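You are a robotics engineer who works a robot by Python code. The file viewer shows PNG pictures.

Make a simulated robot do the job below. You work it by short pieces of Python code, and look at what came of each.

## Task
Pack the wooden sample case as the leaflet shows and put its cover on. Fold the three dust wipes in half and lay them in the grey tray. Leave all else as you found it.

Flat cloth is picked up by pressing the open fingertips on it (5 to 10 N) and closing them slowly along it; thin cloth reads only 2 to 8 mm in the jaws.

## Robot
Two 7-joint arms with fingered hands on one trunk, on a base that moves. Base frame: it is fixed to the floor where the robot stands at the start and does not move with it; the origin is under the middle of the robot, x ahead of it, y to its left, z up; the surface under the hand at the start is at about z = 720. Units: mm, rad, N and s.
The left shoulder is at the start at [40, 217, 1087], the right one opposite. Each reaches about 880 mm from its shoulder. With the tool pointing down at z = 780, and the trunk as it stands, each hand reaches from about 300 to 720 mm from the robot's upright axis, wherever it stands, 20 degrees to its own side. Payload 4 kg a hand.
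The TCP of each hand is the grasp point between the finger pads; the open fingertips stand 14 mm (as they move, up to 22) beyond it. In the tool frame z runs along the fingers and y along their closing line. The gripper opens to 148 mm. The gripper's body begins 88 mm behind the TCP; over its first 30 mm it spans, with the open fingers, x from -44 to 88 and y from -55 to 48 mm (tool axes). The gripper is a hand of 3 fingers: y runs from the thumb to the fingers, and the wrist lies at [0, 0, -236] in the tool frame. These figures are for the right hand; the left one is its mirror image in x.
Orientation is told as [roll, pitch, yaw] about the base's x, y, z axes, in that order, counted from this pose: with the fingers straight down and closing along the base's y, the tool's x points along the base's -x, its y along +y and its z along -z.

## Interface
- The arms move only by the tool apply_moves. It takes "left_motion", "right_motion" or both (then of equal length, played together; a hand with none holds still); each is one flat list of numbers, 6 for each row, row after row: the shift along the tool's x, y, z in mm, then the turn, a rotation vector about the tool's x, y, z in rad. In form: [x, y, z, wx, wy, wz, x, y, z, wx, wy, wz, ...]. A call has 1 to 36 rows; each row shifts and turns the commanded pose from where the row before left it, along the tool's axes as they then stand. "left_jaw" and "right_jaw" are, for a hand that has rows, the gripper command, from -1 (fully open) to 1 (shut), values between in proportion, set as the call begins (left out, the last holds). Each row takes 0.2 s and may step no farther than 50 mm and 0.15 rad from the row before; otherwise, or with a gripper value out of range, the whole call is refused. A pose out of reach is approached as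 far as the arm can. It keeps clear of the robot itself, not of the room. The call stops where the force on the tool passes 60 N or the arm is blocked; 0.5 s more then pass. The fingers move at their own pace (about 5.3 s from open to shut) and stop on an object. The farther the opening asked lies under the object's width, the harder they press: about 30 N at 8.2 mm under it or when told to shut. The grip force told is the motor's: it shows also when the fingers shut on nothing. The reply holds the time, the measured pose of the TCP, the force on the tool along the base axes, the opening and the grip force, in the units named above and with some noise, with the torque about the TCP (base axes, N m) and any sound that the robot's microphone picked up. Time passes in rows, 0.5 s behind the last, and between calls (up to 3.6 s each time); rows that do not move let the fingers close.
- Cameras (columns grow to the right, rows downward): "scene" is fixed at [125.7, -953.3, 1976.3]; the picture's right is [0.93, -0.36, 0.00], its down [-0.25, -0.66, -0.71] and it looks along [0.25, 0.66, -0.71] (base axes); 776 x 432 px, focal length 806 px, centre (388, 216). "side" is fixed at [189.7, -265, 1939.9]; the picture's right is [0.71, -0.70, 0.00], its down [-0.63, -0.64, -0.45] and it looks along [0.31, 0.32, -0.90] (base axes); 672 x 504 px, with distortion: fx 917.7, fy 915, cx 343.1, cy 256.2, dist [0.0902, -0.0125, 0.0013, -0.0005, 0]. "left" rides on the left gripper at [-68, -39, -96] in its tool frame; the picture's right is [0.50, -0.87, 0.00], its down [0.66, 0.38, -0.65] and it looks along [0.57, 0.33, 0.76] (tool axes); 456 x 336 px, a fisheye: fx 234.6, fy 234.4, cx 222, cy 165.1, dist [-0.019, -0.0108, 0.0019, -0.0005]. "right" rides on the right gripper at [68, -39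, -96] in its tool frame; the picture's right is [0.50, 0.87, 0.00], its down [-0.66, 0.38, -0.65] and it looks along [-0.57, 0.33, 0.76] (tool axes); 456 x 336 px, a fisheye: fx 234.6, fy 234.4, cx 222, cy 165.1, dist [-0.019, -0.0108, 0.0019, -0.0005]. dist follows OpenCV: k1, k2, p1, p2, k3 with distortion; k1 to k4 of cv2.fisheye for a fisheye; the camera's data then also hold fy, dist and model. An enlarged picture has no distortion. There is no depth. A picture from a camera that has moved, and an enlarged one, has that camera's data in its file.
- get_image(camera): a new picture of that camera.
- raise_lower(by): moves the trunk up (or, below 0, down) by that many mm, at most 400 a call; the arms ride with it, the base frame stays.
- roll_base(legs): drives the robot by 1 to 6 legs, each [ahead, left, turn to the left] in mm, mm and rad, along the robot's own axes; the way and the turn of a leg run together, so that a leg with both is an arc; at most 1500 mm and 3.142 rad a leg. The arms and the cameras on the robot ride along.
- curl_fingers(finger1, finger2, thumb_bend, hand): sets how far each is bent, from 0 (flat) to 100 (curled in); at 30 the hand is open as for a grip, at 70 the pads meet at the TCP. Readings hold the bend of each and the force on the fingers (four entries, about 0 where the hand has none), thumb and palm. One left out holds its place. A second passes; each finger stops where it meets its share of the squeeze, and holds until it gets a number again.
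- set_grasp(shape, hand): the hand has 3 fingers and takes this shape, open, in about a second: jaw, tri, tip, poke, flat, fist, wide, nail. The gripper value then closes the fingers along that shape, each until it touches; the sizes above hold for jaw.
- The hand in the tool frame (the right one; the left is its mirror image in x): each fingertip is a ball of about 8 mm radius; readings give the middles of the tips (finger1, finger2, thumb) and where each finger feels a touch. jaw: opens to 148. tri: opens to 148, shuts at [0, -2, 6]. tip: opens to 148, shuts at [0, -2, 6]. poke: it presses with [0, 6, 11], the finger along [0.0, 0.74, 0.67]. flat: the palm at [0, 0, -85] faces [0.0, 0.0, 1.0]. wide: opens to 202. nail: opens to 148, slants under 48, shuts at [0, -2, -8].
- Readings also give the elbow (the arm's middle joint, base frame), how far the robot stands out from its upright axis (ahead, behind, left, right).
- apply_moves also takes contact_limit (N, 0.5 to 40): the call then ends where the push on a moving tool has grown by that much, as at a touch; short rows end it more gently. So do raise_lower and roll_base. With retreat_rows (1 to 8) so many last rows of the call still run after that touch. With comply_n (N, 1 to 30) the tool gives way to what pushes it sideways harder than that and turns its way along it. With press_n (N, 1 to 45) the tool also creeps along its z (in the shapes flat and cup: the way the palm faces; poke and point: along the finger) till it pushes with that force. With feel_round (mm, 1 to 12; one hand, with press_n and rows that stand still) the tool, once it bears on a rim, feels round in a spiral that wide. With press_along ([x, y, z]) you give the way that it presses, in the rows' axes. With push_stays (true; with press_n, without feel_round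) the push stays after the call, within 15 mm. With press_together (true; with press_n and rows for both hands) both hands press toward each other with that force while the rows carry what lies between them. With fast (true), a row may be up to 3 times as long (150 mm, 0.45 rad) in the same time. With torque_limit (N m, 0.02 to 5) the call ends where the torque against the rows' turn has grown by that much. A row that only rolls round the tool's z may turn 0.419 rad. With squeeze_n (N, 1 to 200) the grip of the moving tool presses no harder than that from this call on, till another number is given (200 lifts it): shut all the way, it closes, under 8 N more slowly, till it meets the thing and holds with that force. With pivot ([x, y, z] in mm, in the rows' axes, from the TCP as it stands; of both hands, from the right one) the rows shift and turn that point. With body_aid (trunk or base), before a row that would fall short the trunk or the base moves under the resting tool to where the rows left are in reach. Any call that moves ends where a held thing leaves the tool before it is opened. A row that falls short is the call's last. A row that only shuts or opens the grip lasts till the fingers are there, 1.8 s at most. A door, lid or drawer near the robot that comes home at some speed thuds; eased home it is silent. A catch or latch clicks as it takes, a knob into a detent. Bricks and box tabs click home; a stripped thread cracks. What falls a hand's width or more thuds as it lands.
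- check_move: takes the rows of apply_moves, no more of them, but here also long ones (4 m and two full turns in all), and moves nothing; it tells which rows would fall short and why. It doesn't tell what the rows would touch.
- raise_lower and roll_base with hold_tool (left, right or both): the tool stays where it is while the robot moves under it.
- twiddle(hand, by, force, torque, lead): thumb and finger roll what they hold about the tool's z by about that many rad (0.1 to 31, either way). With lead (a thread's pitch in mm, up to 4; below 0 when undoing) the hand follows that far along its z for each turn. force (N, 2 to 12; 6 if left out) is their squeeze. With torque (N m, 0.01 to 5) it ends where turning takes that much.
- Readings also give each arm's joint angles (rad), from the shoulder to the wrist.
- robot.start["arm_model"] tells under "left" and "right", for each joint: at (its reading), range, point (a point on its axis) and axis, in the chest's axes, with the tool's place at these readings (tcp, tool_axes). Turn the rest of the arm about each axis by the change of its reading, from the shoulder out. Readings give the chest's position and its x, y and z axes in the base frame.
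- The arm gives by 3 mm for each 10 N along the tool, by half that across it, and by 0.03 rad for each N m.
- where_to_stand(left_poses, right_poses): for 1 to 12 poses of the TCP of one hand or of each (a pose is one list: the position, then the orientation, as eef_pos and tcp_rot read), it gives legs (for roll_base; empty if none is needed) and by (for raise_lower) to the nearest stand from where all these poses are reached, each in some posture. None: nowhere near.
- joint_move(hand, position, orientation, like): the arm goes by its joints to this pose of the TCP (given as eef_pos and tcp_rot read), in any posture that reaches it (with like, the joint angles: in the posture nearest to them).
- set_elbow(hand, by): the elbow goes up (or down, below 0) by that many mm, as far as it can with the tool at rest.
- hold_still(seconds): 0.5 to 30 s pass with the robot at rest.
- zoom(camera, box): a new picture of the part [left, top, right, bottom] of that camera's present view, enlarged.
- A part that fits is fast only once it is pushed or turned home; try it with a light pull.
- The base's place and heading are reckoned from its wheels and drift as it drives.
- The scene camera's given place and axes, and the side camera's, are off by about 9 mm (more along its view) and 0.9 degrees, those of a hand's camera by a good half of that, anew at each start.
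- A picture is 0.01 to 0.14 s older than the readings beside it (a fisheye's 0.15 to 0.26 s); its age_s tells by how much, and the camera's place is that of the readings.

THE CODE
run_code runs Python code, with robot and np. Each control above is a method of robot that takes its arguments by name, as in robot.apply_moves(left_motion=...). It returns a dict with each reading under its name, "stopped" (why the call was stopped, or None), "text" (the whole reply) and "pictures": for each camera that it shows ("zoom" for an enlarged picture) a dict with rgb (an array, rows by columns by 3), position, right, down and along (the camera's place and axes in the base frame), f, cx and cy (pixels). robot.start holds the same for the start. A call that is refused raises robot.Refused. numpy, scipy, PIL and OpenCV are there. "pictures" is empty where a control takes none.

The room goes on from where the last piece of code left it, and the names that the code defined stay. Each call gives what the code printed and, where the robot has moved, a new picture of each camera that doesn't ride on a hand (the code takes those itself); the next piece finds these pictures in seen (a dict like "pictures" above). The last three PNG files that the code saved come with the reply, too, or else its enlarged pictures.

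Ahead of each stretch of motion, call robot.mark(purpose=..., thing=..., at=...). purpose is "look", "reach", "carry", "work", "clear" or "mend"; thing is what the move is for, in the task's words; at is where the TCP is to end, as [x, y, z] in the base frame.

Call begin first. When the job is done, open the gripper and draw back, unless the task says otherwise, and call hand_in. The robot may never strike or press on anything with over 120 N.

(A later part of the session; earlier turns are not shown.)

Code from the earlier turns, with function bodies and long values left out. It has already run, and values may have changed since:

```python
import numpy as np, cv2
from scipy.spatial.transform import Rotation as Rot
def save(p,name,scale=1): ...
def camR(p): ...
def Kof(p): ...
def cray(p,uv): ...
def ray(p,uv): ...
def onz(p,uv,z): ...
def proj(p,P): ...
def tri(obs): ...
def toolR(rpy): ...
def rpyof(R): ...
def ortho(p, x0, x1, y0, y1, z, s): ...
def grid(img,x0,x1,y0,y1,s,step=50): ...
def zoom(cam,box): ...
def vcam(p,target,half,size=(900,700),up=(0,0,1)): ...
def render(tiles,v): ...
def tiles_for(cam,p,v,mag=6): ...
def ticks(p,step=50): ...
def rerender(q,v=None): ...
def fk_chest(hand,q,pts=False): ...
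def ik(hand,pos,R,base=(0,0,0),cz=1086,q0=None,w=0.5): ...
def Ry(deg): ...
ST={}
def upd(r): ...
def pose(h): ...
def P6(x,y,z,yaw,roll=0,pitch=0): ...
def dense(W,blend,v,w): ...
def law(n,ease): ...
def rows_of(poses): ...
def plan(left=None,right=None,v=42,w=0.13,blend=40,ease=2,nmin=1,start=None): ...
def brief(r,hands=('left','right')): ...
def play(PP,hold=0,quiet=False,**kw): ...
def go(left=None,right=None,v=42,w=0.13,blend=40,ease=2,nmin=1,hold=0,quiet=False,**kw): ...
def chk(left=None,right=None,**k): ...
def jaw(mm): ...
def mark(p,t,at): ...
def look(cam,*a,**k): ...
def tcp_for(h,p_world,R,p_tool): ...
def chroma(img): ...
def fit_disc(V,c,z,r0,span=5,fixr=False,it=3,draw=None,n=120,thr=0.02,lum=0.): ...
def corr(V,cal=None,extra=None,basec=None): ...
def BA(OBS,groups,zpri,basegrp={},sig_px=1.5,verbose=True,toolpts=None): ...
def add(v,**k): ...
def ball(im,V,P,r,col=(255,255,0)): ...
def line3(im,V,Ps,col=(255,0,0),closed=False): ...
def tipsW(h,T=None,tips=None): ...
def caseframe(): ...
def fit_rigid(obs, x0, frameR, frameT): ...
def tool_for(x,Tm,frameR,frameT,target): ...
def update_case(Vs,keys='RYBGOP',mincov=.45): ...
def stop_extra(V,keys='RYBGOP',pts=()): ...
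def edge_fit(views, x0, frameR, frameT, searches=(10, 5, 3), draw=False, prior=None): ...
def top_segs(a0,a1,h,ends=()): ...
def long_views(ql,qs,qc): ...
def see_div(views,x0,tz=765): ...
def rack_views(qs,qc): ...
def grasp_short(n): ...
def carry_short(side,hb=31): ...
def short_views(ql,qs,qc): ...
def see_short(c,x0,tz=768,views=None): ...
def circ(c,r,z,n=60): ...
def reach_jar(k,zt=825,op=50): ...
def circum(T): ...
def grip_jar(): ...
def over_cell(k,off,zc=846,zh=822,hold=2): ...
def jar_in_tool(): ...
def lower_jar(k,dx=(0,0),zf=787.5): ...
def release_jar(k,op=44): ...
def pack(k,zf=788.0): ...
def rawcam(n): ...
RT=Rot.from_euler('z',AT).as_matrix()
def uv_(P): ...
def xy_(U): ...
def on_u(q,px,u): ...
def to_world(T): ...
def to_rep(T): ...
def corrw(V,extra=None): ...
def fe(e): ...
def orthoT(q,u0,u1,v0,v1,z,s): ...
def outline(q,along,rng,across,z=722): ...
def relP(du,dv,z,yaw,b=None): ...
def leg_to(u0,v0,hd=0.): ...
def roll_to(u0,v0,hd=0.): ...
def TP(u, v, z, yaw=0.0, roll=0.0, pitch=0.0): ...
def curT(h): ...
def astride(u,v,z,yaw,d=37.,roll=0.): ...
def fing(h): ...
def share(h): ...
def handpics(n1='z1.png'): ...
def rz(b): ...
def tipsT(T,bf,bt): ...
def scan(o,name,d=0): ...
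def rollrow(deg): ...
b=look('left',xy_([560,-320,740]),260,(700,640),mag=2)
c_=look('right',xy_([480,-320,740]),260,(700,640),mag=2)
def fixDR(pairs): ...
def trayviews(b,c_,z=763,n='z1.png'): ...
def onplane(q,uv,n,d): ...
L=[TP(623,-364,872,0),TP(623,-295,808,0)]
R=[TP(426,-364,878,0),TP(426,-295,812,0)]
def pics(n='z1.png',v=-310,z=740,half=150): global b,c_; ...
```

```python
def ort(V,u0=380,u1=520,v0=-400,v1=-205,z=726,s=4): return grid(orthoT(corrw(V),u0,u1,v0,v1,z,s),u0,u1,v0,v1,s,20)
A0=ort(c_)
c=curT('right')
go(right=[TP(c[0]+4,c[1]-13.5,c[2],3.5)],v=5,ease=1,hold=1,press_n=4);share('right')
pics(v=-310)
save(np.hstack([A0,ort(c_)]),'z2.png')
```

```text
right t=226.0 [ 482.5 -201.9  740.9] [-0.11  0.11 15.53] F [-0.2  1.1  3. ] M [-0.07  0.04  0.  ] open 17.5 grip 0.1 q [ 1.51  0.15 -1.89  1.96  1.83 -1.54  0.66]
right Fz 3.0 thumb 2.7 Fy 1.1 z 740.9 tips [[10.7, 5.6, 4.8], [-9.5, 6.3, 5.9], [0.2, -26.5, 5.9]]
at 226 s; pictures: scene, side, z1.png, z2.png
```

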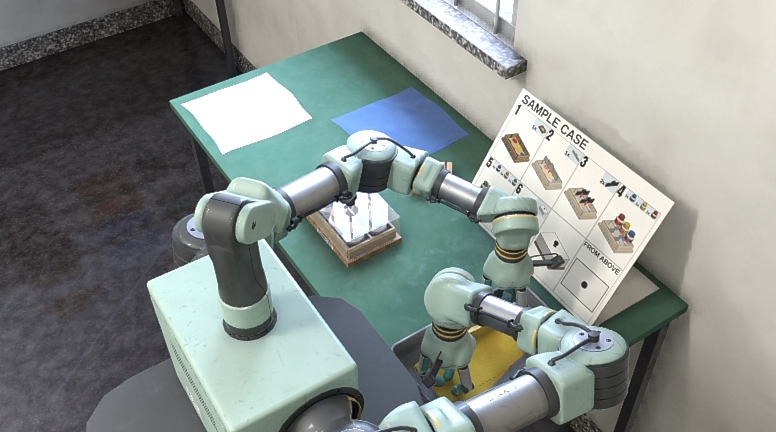

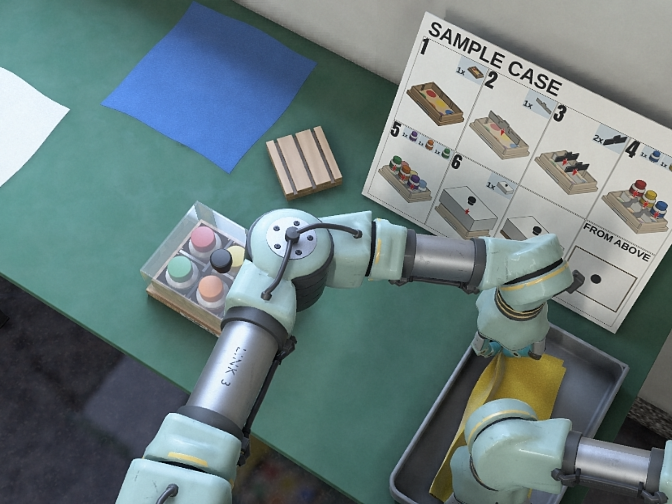

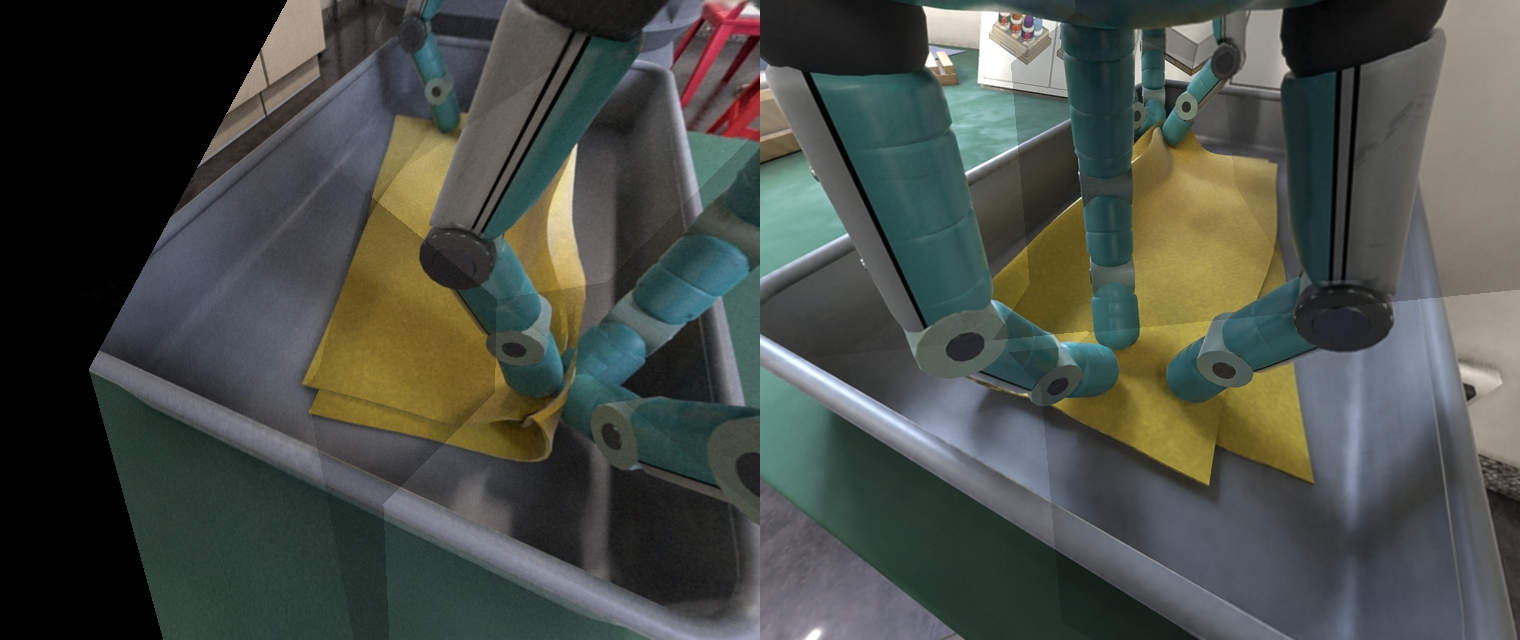

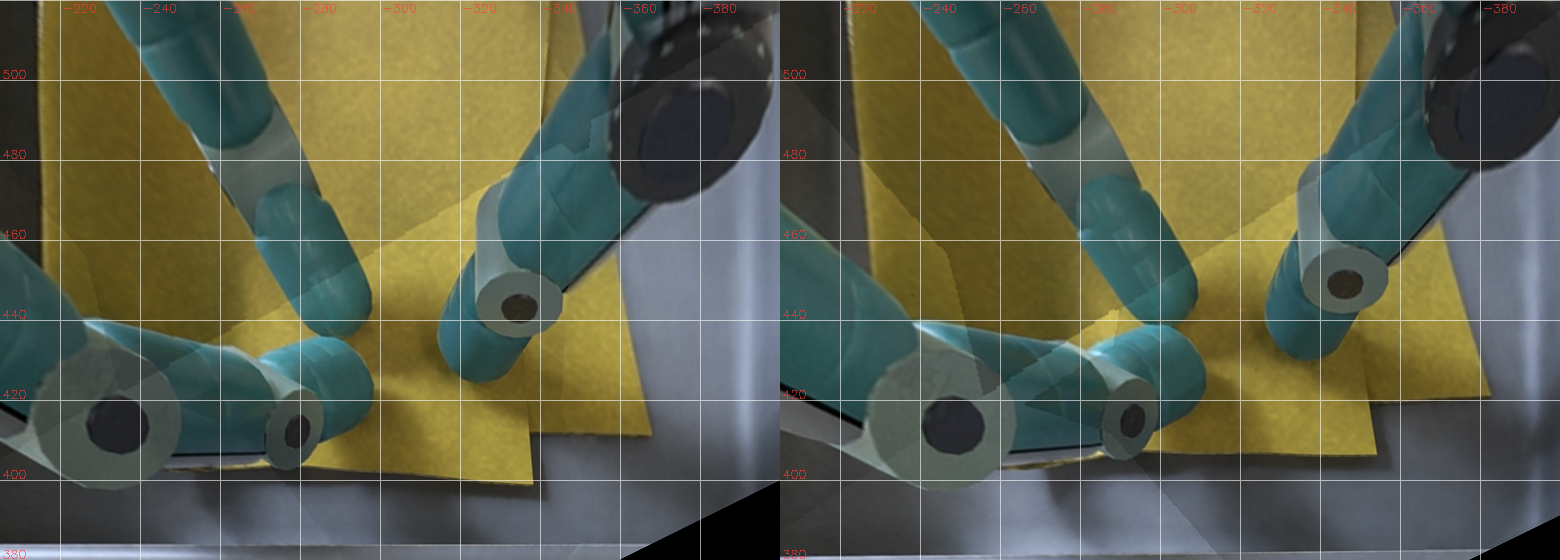

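```python
def rb(b): return 8+(70-b)*1.85
def hand_spheres(h,b1,b2,bt):
    sx=1 if h=='right' else -1;S=[]
    for k,(e,b) in enumerate(((np.array([.866*sx,.5,0]),b1),(np.array([-.866*sx,.5,0]),b2),(np.array([0,-1.,0]),bt))):
        r=rb(b);f=max(0,1-(r-8)/110);n=np.cross(e,[0,0,1.])
        J=[(r,6,8.5),(r+13*f,-8,8.5),(r+31*f,-40,10),(52,-85,12)]
        S.append((k,0,e*r+[0,0,6],8.3))
        for j in range(3):
            for t in np.linspace(0,1,5)[1:]:
                p=np.array(J[j])*(1-t)+np.array(J[j+1])*t
                for w in((-3.5,3.5) if (j>0 or t>.7) else (0,)): S.append((k,j+1,e*p[0]+[0,0,p[1]]+n*w,p[2]))
    return S
def clear_tray(Pt,Rm,S):
    P=Pt+np.array([s[2] for s in S])@Rm.T;r=np.array([s[3] for s in S]);dz=np.maximum(P[:,2]-763,0);out={}
    for n,d in dict(near=P[:,0]-374,far=679-P[:,0],left=-208-P[:,1],right=P[:,1]+394).items():
        dd=np.where(d>0,d,np.where(d<-5,d+5,0));dist=np.where((dz==0)&(d<=0),d,np.hypot(dd,dz))-r;out[n]=round(float(dist.min()),1)
    return out,P,r
def leanR(yaw,az,lean):
    a=np.radians(az);return Rot.from_rotvec(np.radians(lean)*np.array([-np.sin(a),np.cos(a),0])).as_matrix()@toolR(np.radians([0,0,yaw]))
def tipPose(contact,Rm,tip):
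    Pt=np.array(contact,float)+[0,0,8]-Rm@np.array(tip);return Pt,to_rep(np.r_[xy_(Pt),rpyof(RT@Rm)])
for yaw,az,lean,bo in((15,45,20,69),(15,45,25,69),(15,55,25,69),(25,60,25,69),(15,45,25,65),(15,45,30,65),(30,60,30,69),(0,45,25,69)):
    Rm=leanR(yaw,az,lean);S=hand_spheres('right',bo,69,bo);tip=[s[2] for s in S if s[:2]==(1,0)][0];o=[]
    for ct in((404.5,-340,725),(416,-366,725)):
        Pt,T=tipPose(ct,Rm,tip);cl,P,r=clear_tray(Pt,Rm,S);o.append((cl['near'],cl['right']))
    low=[round(min(P[i,2]-r[i]-725 for i,s in enumerate(S) if s[0]==k and (k!=1 or s[1]>1)),1) for k in range(3)]
    print(yaw,az,lean,bo,o,low)
save(c_,'z1.png')
```

```text
15 45 20 69 [(-5.9, 16.2), (5.3, -8.4)] [np.float64(4.8), np.float64(13.9), np.float64(4.8)]
15 45 25 69 [(-3.9, 18.9), (7.5, -6.3)] [np.float64(5.9), np.float64(11.8), np.float64(5.9)]
15 55 25 69 [(-5.9, 21.1), (5.0, -4.2)] [np.float64(5.2), np.float64(11.6), np.float64(6.5)]
25 60 25 69 [(-5.5, 21.5), (4.5, -4.2)] [np.float64(5.6), np.float64(11.7), np.float64(6.2)]
15 45 25 65 [(-8.4, 13.8), (1.9, -11.0)] [np.float64(7.5), np.float64(11.8), np.float64(7.5)]
15 45 30 65 [(-6.5, 16.0), (4.3, -9.0)] [np.float64(8.9), np.float64(9.6), np.float64(8.9)]
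30 60 30 69 [(-3.5, 24.1), (7.1, -1.6)] [np.float64(7.1), np.float64(9.6), np.float64(7.1)]
0 45 25 69 [(-4.2, 20.8), (6.8, -4.4)] [np.float64(4.8), np.float64(11.7), np.float64(6.7)]
at 226 s; pictures: z1.png
```

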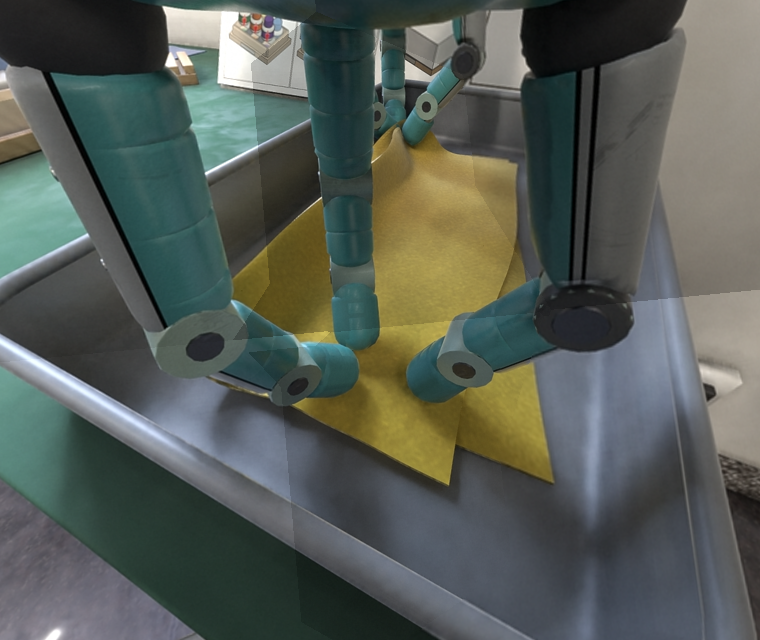

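```python
R=[TP(432,-310,765,0),TP(434,-316,790,-40)]
chk(right=R+[TP(431,-316,748,-42),TP(443,-342,748,-36)],v=20,blend=10)
mark('mend','yellow dust wipe',TP(431,-316,748,-42))
go(right=R,v=20,blend=12,ease=1)
r=upd(robot.curl_fingers(thumb_bend=0,hand='right'));fing('right')
r=upd(robot.hold_still(seconds=.5));fing('right')
pics(v=-320)
save(ort(c_,s=6),'z2.png')
```

```text
12 rows every row is in reach
right fingertips at the last pose, as now bent (base frame): [[493.0, -223.0, 741.0], [511.0, -230.0, 740.0], [489.0, -255.0, 740.0]]
STOPPED: stopped in row 3 (right hand): the held thing left the tool; the commanded pose is now the measured one
right t=227.0 [ 483.7 -203.8  765.5] [ 0.29 -0.11  5.1 ] F [ 0.   0.5 -0.3] M [-0.1  0.   0. ] open 17.8 grip 0.2 q [ 1.58  0.16 -1.89  2.    1.88 -1.52  0.84]
right [ 433.12 -311.44  765.4     0.29   -0.11   -6.92] bend [69.0, 68.0, 37.0] tips [[10.7, 5.6, 4.8], [-10.3, 6.3, 6.4], [-0.2, -87.4, 0.4]] f [0.0, 0.0, 0.1, 0.0, 1.1, 0.1] F [0.4, 1.7, -0.7] M [-0.05, 0.09, 0.01] open 78.3
right [ 432.86 -312.21  765.3     0.29   -0.11   -6.8 ] bend [69.0, 68.0, 33.0] tips [[10.7, 5.6, 4.8], [-10.3, 6.3, 6.4], [0.3, -102.4, -5.3]] f [0.0, 0.0, 0.0, 0.0, 0.5, 0.0] F [0.4, 1.4, -0.2] M [-0.18, 0.08, 0.0] open 93.2
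at 229 s; pictures: scene, side, z1.png, z2.png
```

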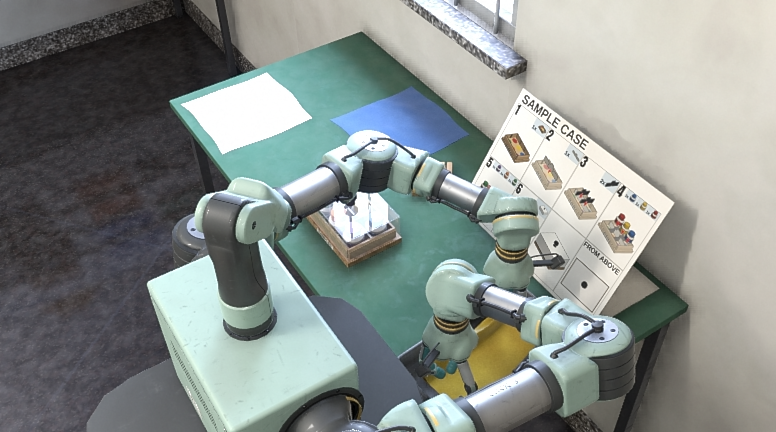

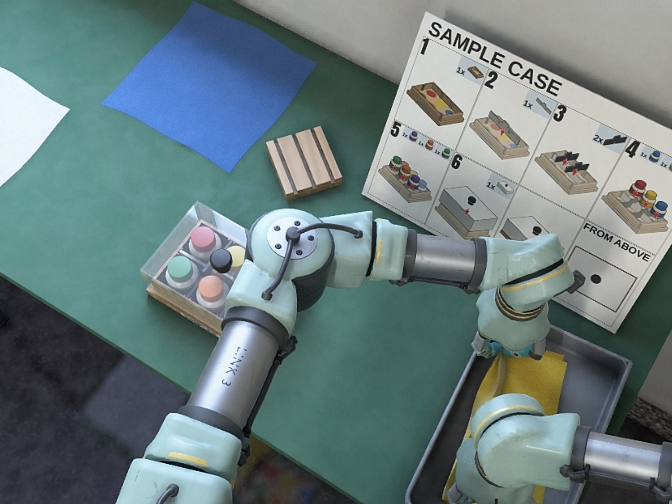

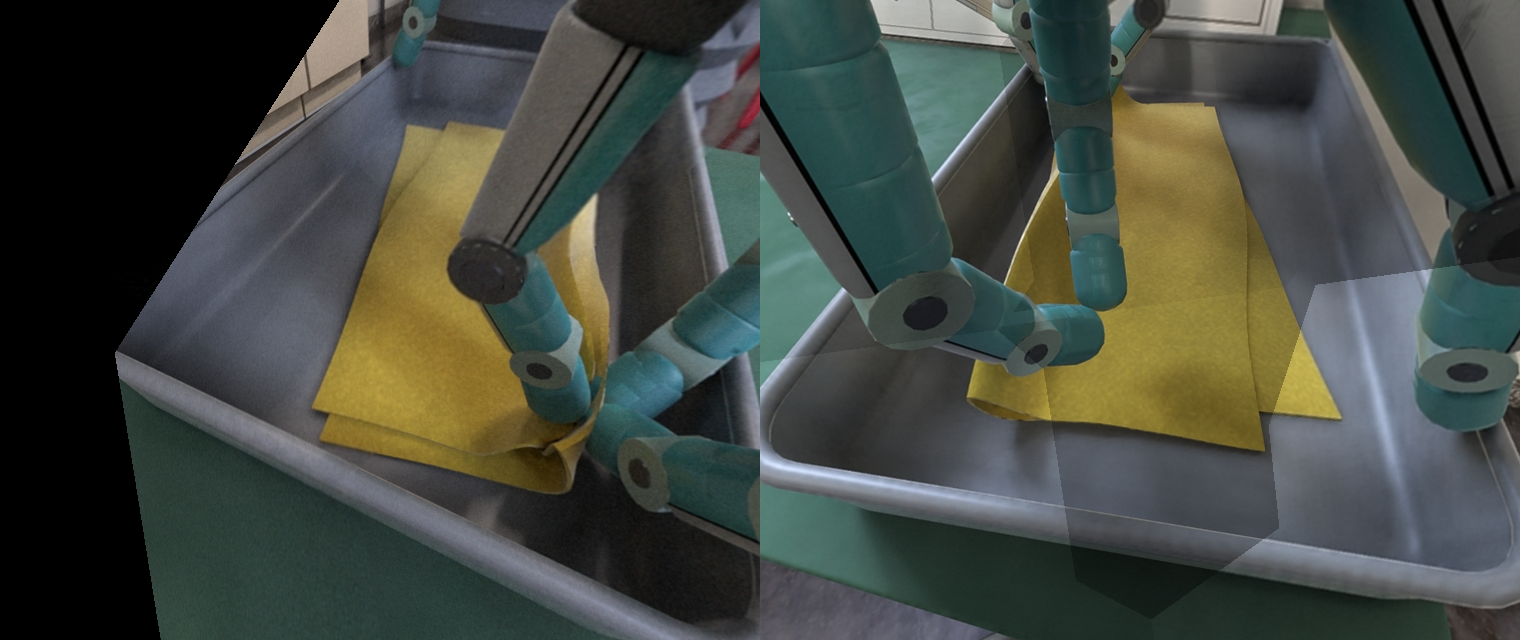

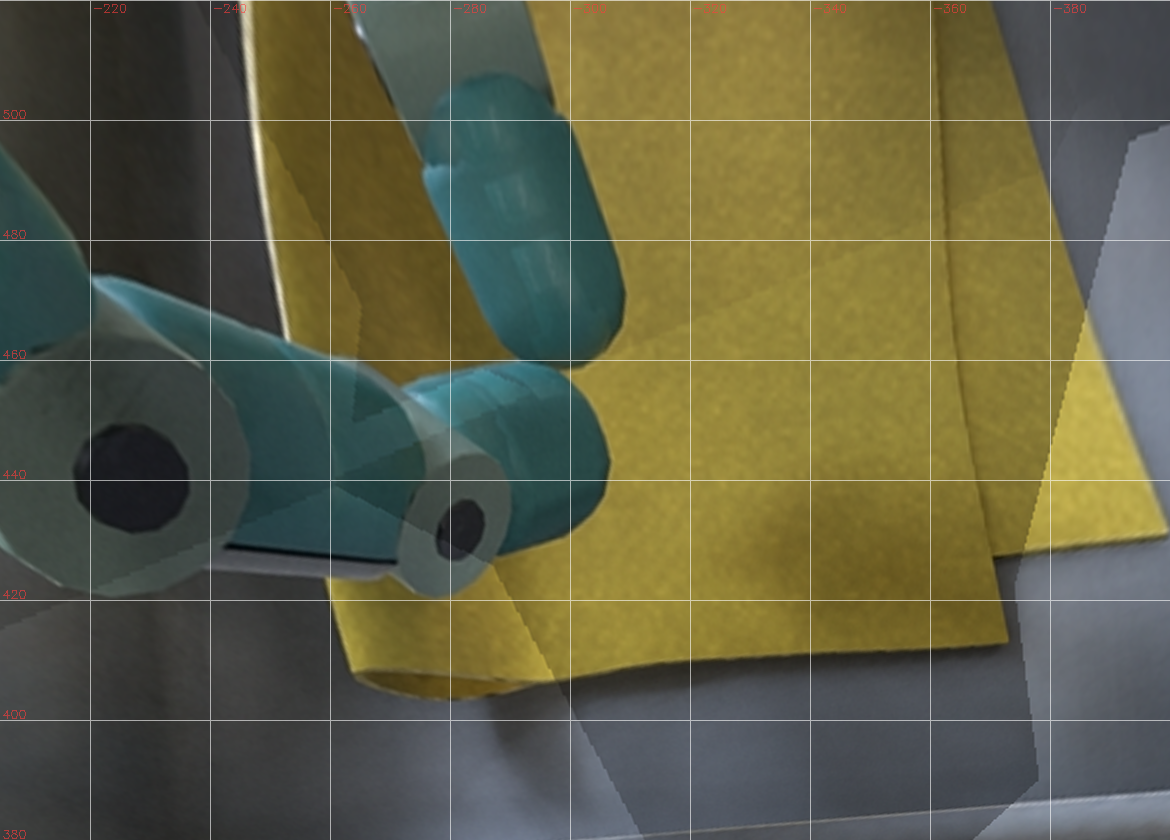

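```python
mark('mend','grey tray',pose('right'))
r=upd(robot.curl_fingers(thumb_bend=55,hand='right'));fing('right');fing('left')
pics(v=-320,half=190)
qb,qc=corrw(b),corrw(c_);out=[]
a2=look('side',xy_([526,-300,763]),260,(1000,900),mag=3)
for q in(qb,qc,corrw(a2)):
    im=grid(orthoT(q,330,720,-460,-180,763,2),330,720,-460,-180,2,20)
    cv2.rectangle(im,(int((-180+204)*2),int((720-684)*2)),(int((-180+399)*2),int((720-370)*2)),(255,0,0),1);out.append(im)
save(np.hstack(out),'z2.png')
```

```text
right [ 432.97 -312.13  765.4     0.29   -0.11   -6.92] bend [69.0, 68.0, 55.0] tips [[10.7, 5.6, 4.8], [-10.3, 6.3, 6.4], [-0.5, -37.0, 6.8]] f [0.0, 0.1, 0.0, 0.0, 0.0, 0.1] F [0.0, 0.0, 0.4] M [0.0, -0.01, 0.01] open 28.8
left [ 623.03 -238.18  752.2     0.      0.      0.07] bend [71.0, 71.0, 66.0] tips [[-3.3, 2.3, 6.4], [7.1, 1.9, 5.7], [-0.3, -12.9, 5.3]] f [0.0, 1.6, 0.1, 0.0, 0.1, 0.1] F [0.1, -1.2, 0.6] M [-0.02, -0.02, 0.06] open 4.1
at 230 s; pictures: scene, side, z1.png, z2.png
```

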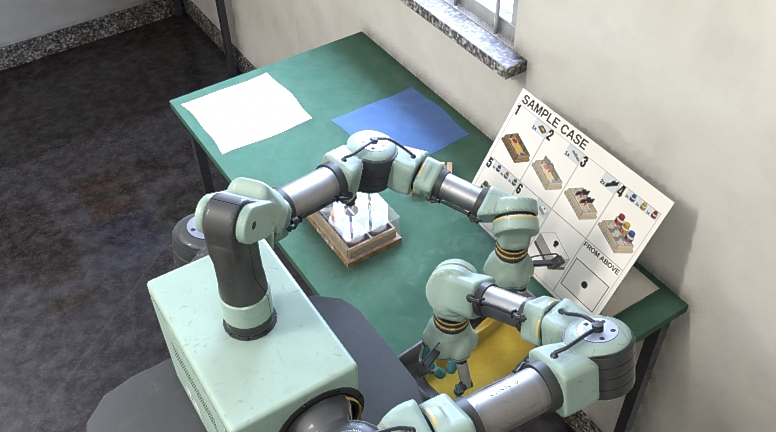

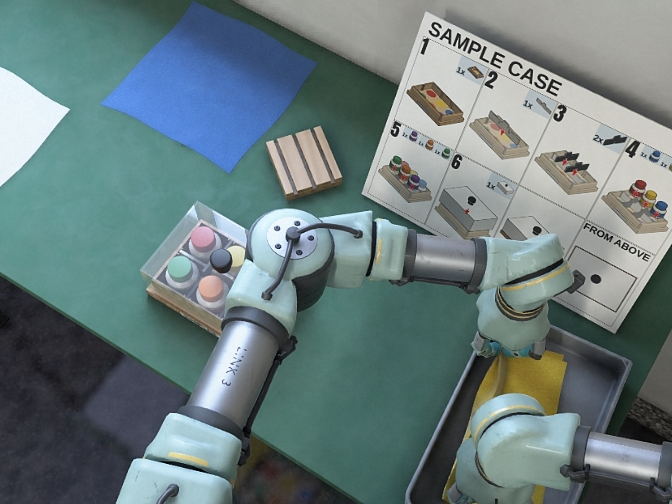

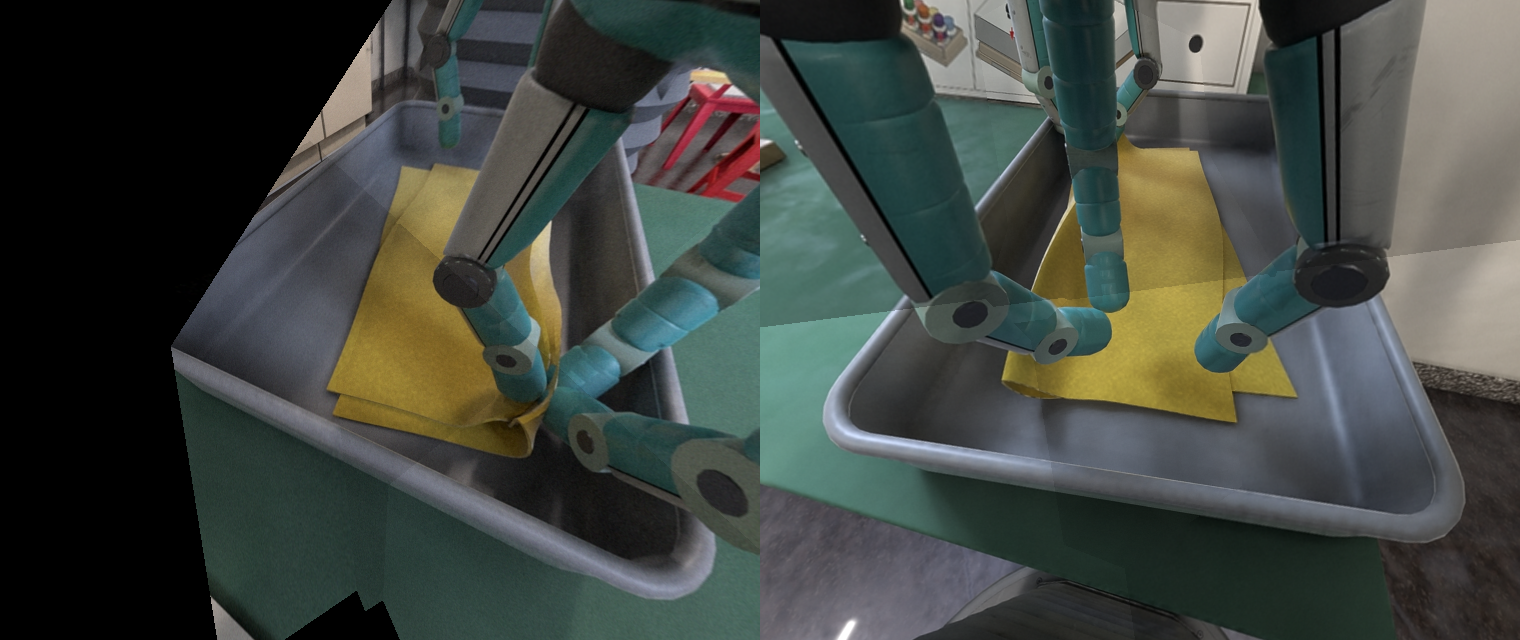

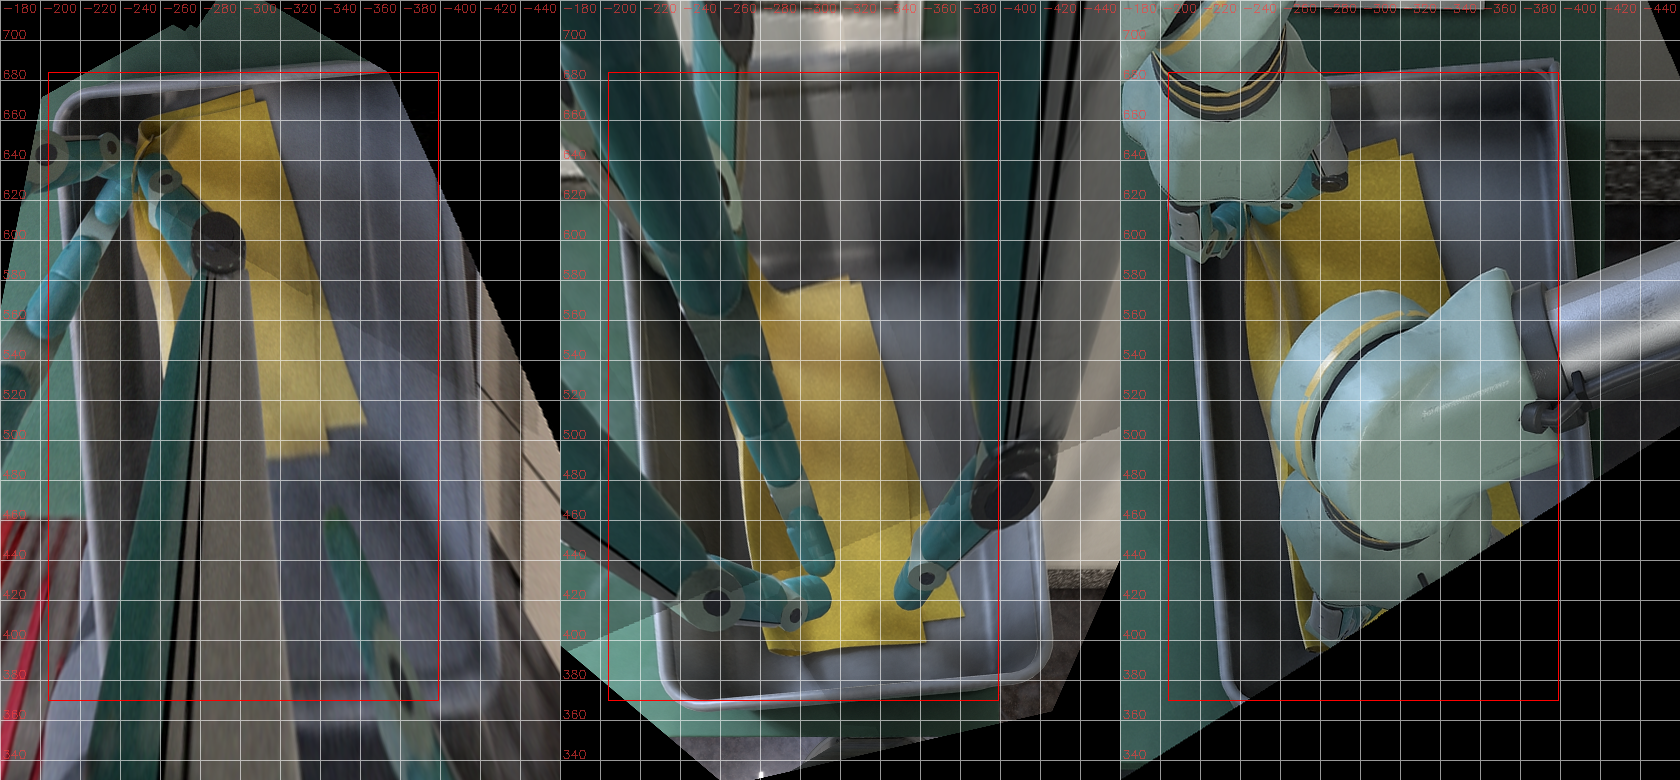

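```python
class Halt(Exception): pass
def G(*a,ok=False,**k):
    r=go(*a,**k)
    if r.get('stopped') and not ok: raise Halt(r['stopped'])
    return r
def trayfit(show='z2.png'):
    global a2
    qb,qc=corrw(b),corrw(c_);out=[]
    a2=look('side',xy_([526,-300,763]),260,(1000,900),mag=3)
    for q in(qb,qc,corrw(a2)):
        im=grid(orthoT(q,330,720,-460,-180,763,2),330,720,-460,-180,2,20)
        cv2.rectangle(im,(int((-180+204)*2),int((720-684)*2)),(int((-180+399)*2),int((720-370)*2)),(255,0,0),1);out.append(im)
    save(np.hstack(out),show)
mark('mend','grey tray',TP(428,-237,756,0))
G(right=[TP(430,-290,760,0),TP(428,-264,756,1)],v=16,blend=10)
G(right=[TP(428,-238,756,0)],v=5,ease=1,hold=1)
fing('left');pics(v=-310,half=190);trayfit()
```

```text
right t=232.0 [ 468.7 -157.7  756.4] [ 0.11  0.17 12.89] F [ 0.8 -0.3 -0.1] M [ 0.06  0.14 -0.01] open 27.4 grip 0.0 q [ 1.54  0.03 -1.87  1.88  1.9  -1.53  0.72]
right t=234.0 [ 463.3 -132.   755.4] [-0.29 -0.11 12.38] F [ 0.  -0.5 -0.1] M [0.1  0.   0.01] open 25.4 grip 0.0 q [ 1.54 -0.05 -1.87  1.8   1.92 -1.54  0.73]
left [ 623.08 -237.47  751.9    -0.11    0.      0.07] bend [71.0, 71.0, 66.0] tips [[-3.3, 2.3, 6.4], [7.1, 1.9, 5.7], [-0.3, -12.9, 5.3]] f [0.1, 0.0, 0.0, 0.1, 0.1, 0.1] F [-0.1, 0.0, 0.3] M [0.0, -0.05, 0.01] open 4.1
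at 234 s; pictures: scene, side, z1.png, z2.png
```

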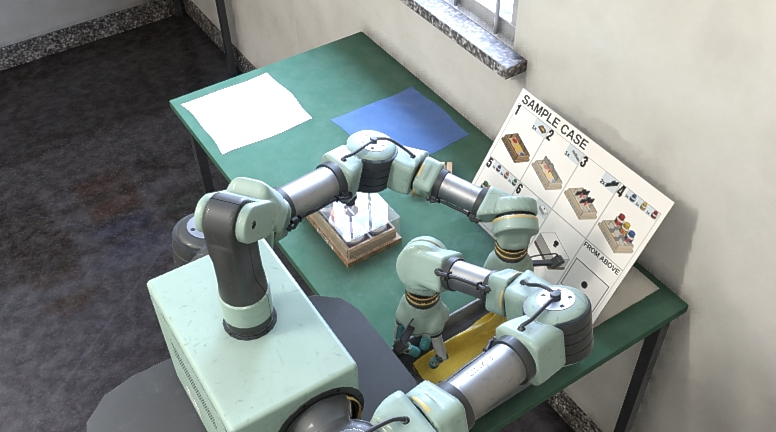

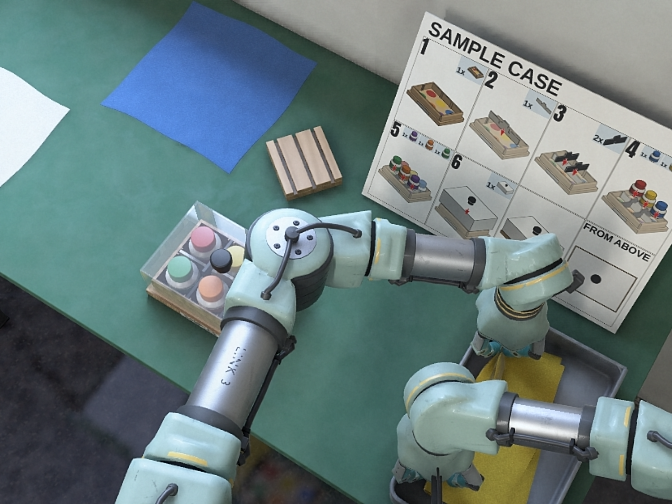

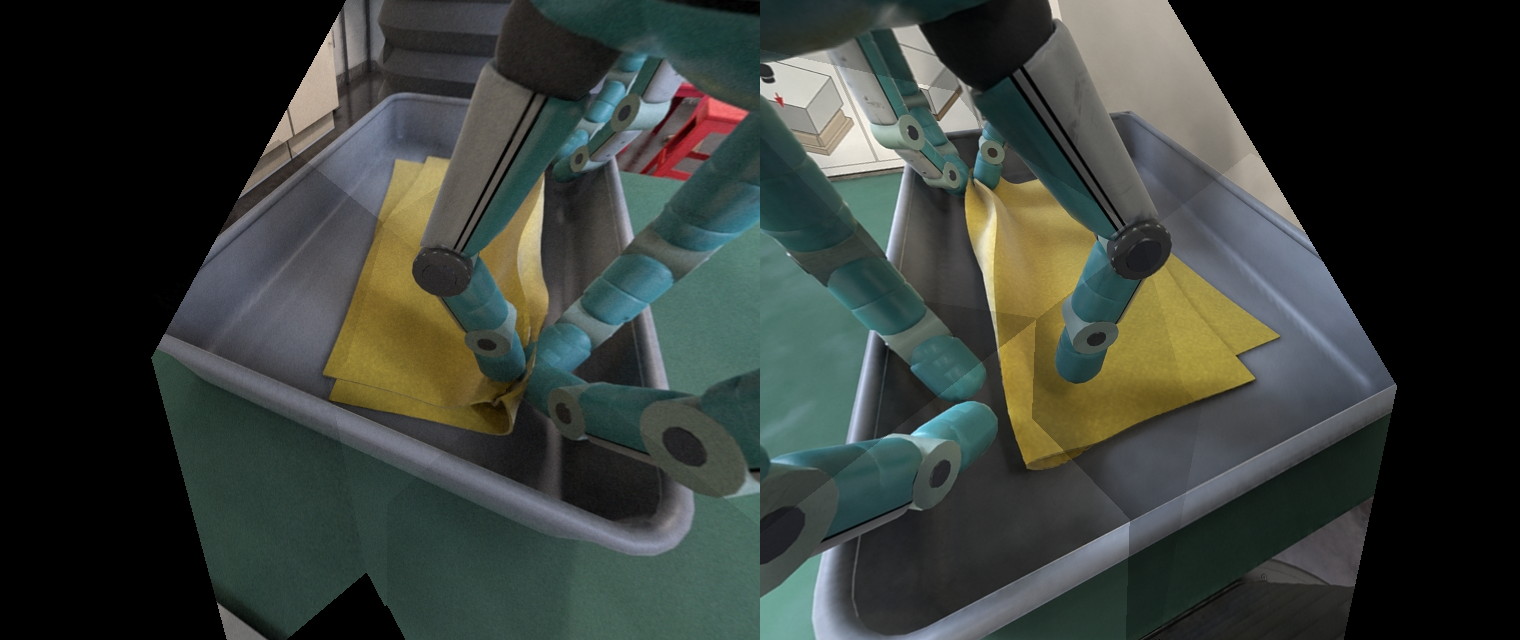

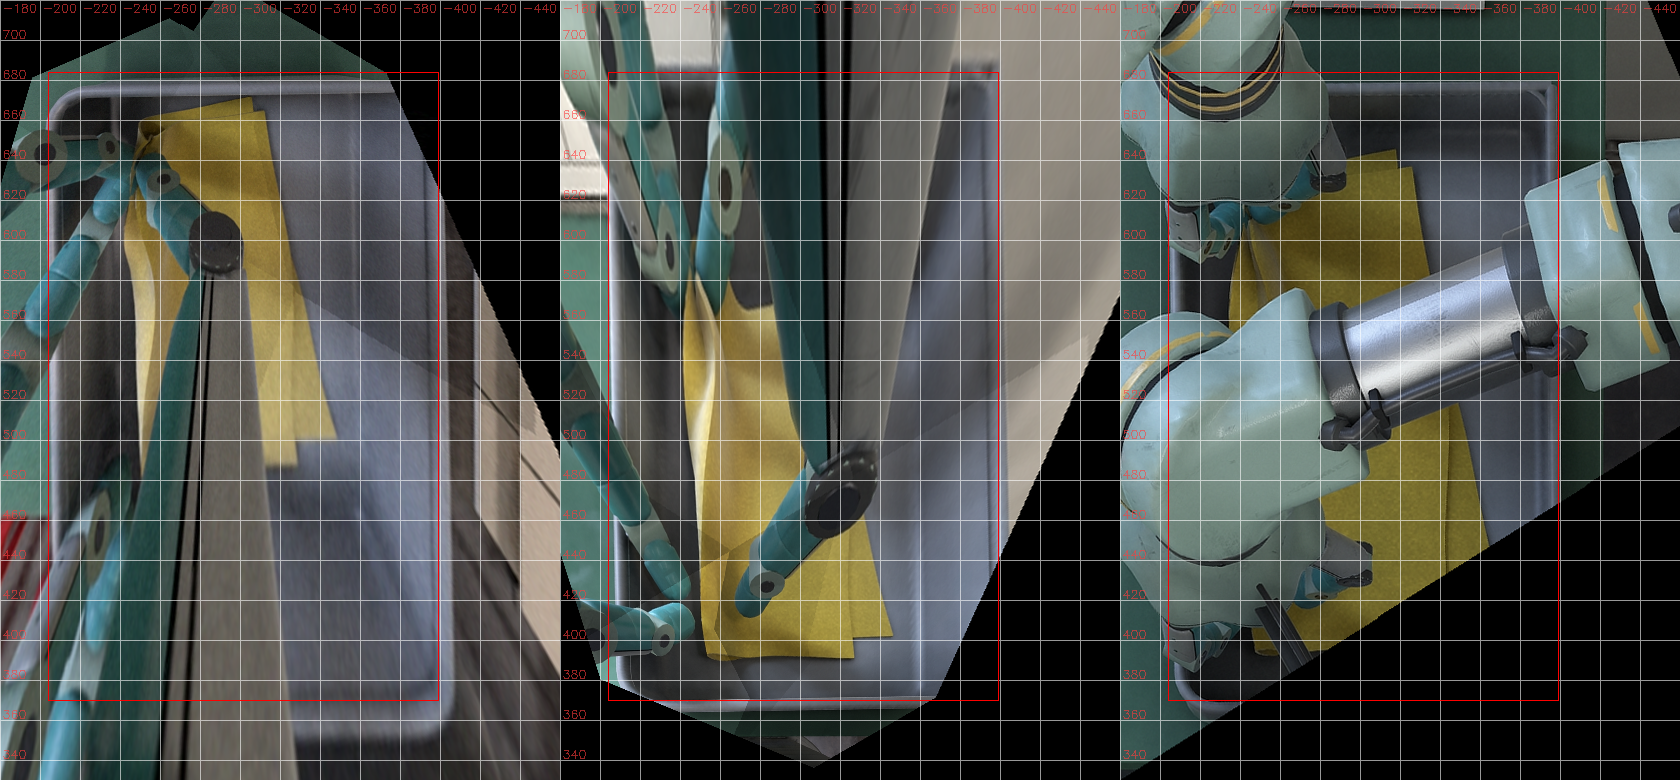

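```python
c2=look('right',xy_([425,-340,726]),60,(900,800),mag=5)
save(ort(c2,385,465,-400,-270,726.5,9),'z1.png')
def clear_tray(Pt,Rm,S):
    P=Pt+np.array([s[2] for s in S])@Rm.T;r=np.array([s[3] for s in S]);dz=np.maximum(P[:,2]-763,0);out={}
    sk=(P[:,0]-522)*.0105
    for n,d in dict(near=P[:,0]-370,far=674-P[:,0],left=-210.5+sk-P[:,1],right=P[:,1]+395.5-sk).items():
        dd=np.where(d>0,d,np.where(d<-5,d+5,0));dist=np.where((dz==0)&(d<=0),d,np.hypot(dd,dz))-r;out[n]=round(float(dist.min()),1)
    return out,P,r
for yaw,az,lean,bo in((15,45,15,69),(15,35,20,69),(15,25,20,69),(0,30,20,69),(0,20,20,69),(-10,20,20,69),(30,30,20,69),(45,40,20,69),(0,30,25,69),(-15,30,22,69)):
    Rm=leanR(yaw,az,lean);S=hand_spheres('right',bo,69,bo);tip=[s[2] for s in S if s[:2]==(1,0)][0];o=[]
    for ct in((403.5,-328,725),(414,-352,725)):
        Pt,T=tipPose(ct,Rm,tip);cl,P,r=clear_tray(Pt,Rm,S);o.append((cl['near'],cl['right']))
    low=[round(float(min(P[i,2]-r[i]-725 for i,s in enumerate(S) if s[0]==k and (k!=1 or s[1]>1))),1) for k in range(3)]
    print(yaw,az,lean,bo,o,low)
```

```text
15 45 15 69 [(-4.7, 27.2), (4.3, 4.8)] [3.5, 15.9, 3.5]
15 35 20 69 [(-1.7, 27.7), (8.8, 5.2)] [5.2, 13.8, 4.2]
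15 25 20 69 [(-0.6, 24.7), (9.8, 2.7)] [5.4, 13.9, 3.5]
0 30 20 69 [(-1.2, 28.2), (9.3, 5.9)] [4.8, 13.9, 4.8]
0 20 20 69 [(-0.3, 25.2), (10.2, 3.5)] [5.2, 13.8, 4.2]
-10 20 20 69 [(1.0, 27.5), (11.5, 5.6)] [4.8, 13.9, 4.8]
30 30 20 69 [(0.8, 25.8), (11.3, 3.4)] [5.5, 14.1, 2.6]
45 40 20 69 [(2.3, 31.0), (12.8, 7.8)] [5.5, 14.3, 2.2]
0 30 25 69 [(1.2, 30.3), (11.6, 7.7)] [5.9, 11.8, 5.9]
-15 30 22 69 [(1.9, 33.0), (12.3, 10.3)] [4.2, 13.0, 5.9]
at 234 s; pictures: z1.png
```

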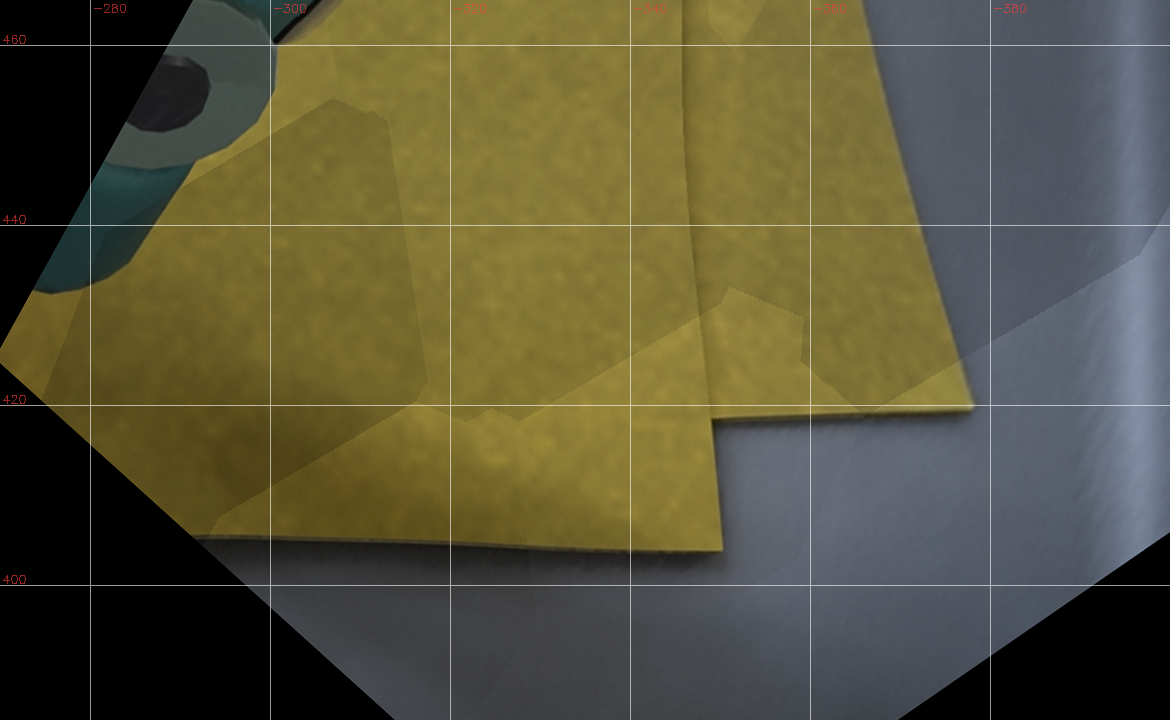

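```python
Rm=leanR(0,30,18);tip=np.array([-9.85*.866,9.85*.5,6])
Pt,Th=tipPose((412,-328,736),Rm,tip);print(Pt)
R=[TP(427,-256,760,0),Th];L=[TP(631,-238,752,0)]
chk(right=R+[tipPose((410,-328,725),Rm,tip)[1],tipPose((421,-352,725),leanR(7,37,18),tip)[1]],left=L,v=20,blend=15)
PP=plan(left=L,right=R,v=18,w=.09,blend=15);S=hand_spheres('right',69,69,69)
for T in PP['right']:
    w=to_world(T);cl,P,rr=clear_tray(uv_(w[:3]),RT.T@toolR(w[3:]),S);print(np.round(uv_(w[:3])),cl,round(float((P[:,2]-rr).min()),1))
save(c_,'z1.png')
```

```text
[ 405.49 -331.76  752.75]
9 rows every row is in reach
left fingertips at the last pose, as now bent (base frame): [[665.0, -88.0, 746.0], [655.0, -90.0, 747.0], [665.0, -103.0, 747.0]]
right fingertips at the last pose, as now bent (base frame): [[463.0, -253.0, 739.0], [481.0, -244.0, 732.0], [486.0, -286.0, 741.0]]
[ 428. -237.  755.] {'near': 23.8, 'far': 200.8, 'left': 3.0, 'right': 113.3} 741.1
[ 428. -243.  757.] {'near': 24.3, 'far': 201.4, 'left': 8.3, 'right': 108.5} 742.4
[ 427. -253.  759.] {'near': 24.9, 'far': 202.2, 'left': 18.8, 'right': 99.1} 744.4
[ 423. -269.  759.] {'near': 22.6, 'far': 202.2, 'left': 33.3, 'right': 85.4} 743.9
[ 419. -285.  757.] {'near': 19.3, 'far': 200.5, 'left': 45.8, 'right': 72.1} 741.8
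[ 414. -300.  756.] {'near': 16.0, 'far': 198.8, 'left': 57.6, 'right': 59.1} 739.7
[ 410. -316.  754.] {'near': 12.4, 'far': 197.4, 'left': 70.0, 'right': 45.6} 737.7
[ 407. -327.  753.] {'near': 9.8, 'far': 196.7, 'left': 77.9, 'right': 36.3} 736.4
[ 405. -332.  753.] {'near': 8.5, 'far': 196.4, 'left': 81.8, 'right': 31.6} 735.7
at 234 s; pictures: scene, side, z1.png
```

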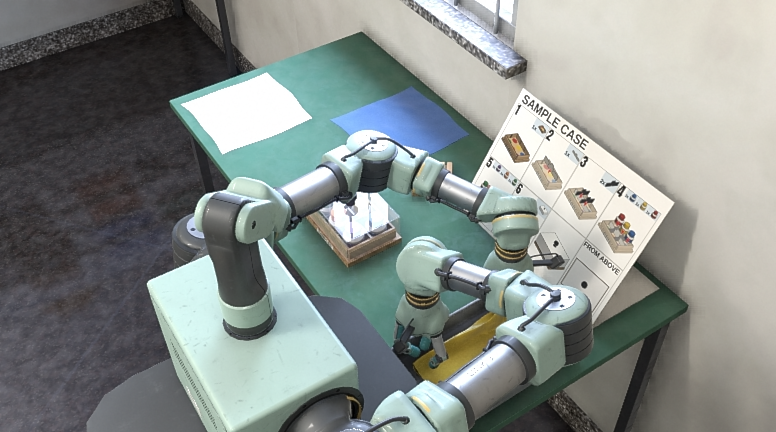

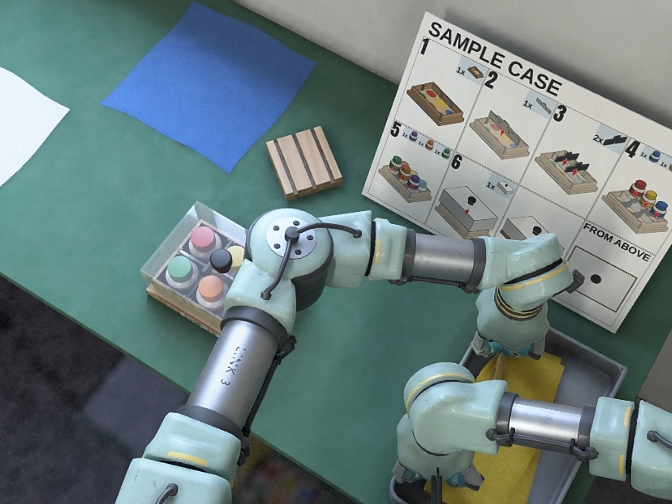

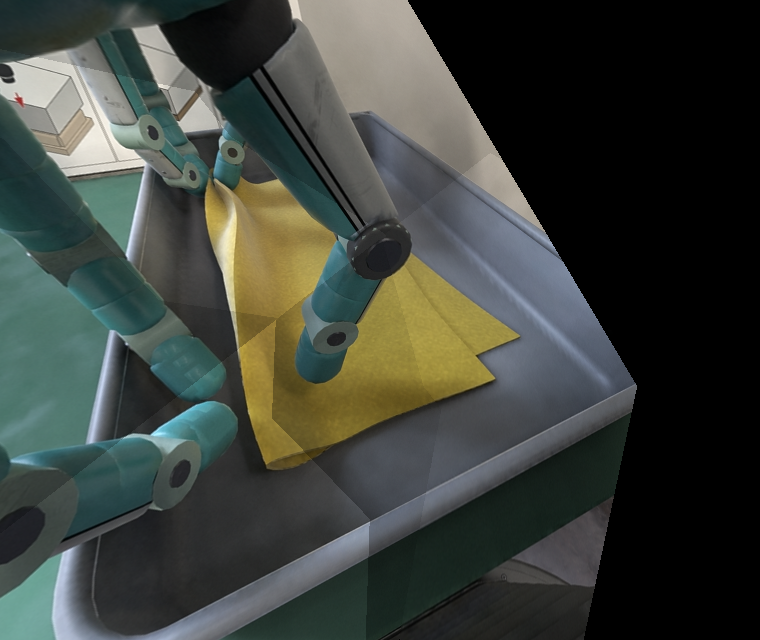

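```python
mark('mend','yellow dust wipe',tipPose((411,-328,725),Rm,tip)[1])
r=upd(robot.curl_fingers(finger1=69,finger2=69,thumb_bend=68,hand='right'))
G(left=L,right=R,v=18,w=.09,blend=15,hold=1)
fing('right')
def tipsW(h):
    w=to_world(pose(h));return uv_(w[:3]+np.array(ST[h+'_fingertips'])@toolR(w[3:]).T)
print(tipsW('right'))
c2=look('right',xy_([420,-335,726]),70,(900,800),mag=5)
save(ort(c2,385,465,-400,-270,726.5,9),'z1.png');pics('z2.png',v=-320)
```

```text
left t=237.2 [662.1 -90.4 752.4] [-0.11  0.   12.09] F [-0.3 -0.1 -0.2] M [-0.01 -0.05  0.03] open 4.1 grip 20.3 q [ 1.42  0.35 -1.65  1.36 -2.2   1.69 -1.04]
right t=237.2 [ 460.9 -228.9  753. ] [-9.   15.41 10.71] F [0.4 0.3 0.2] M [-0.01  0.06 -0.04] open 4.1 grip 0.1 q [ 1.55  0.11 -1.93  1.82  2.24 -1.61  0.55]
right [ 405.39 -331.72  753.     -9.     15.41   -1.3 ] bend [69.0, 69.0, 68.0] tips [[9.1, 5.0, 5.6], [-9.2, 5.0, 5.4], [0.6, -12.5, 6.1]] f [0.0, 0.0, 0.0, 0.1, 0.0, 0.1] F [0.4, 0.3, 0.2] M [-0.01, 0.06, -0.04] open 4.1
[[ 395.04 -327.42  749.33]
 [ 412.73 -327.79  744.66]
 [ 403.43 -344.98  749.24]]
at 237 s; pictures: scene, side, z1.png, z2.png
```

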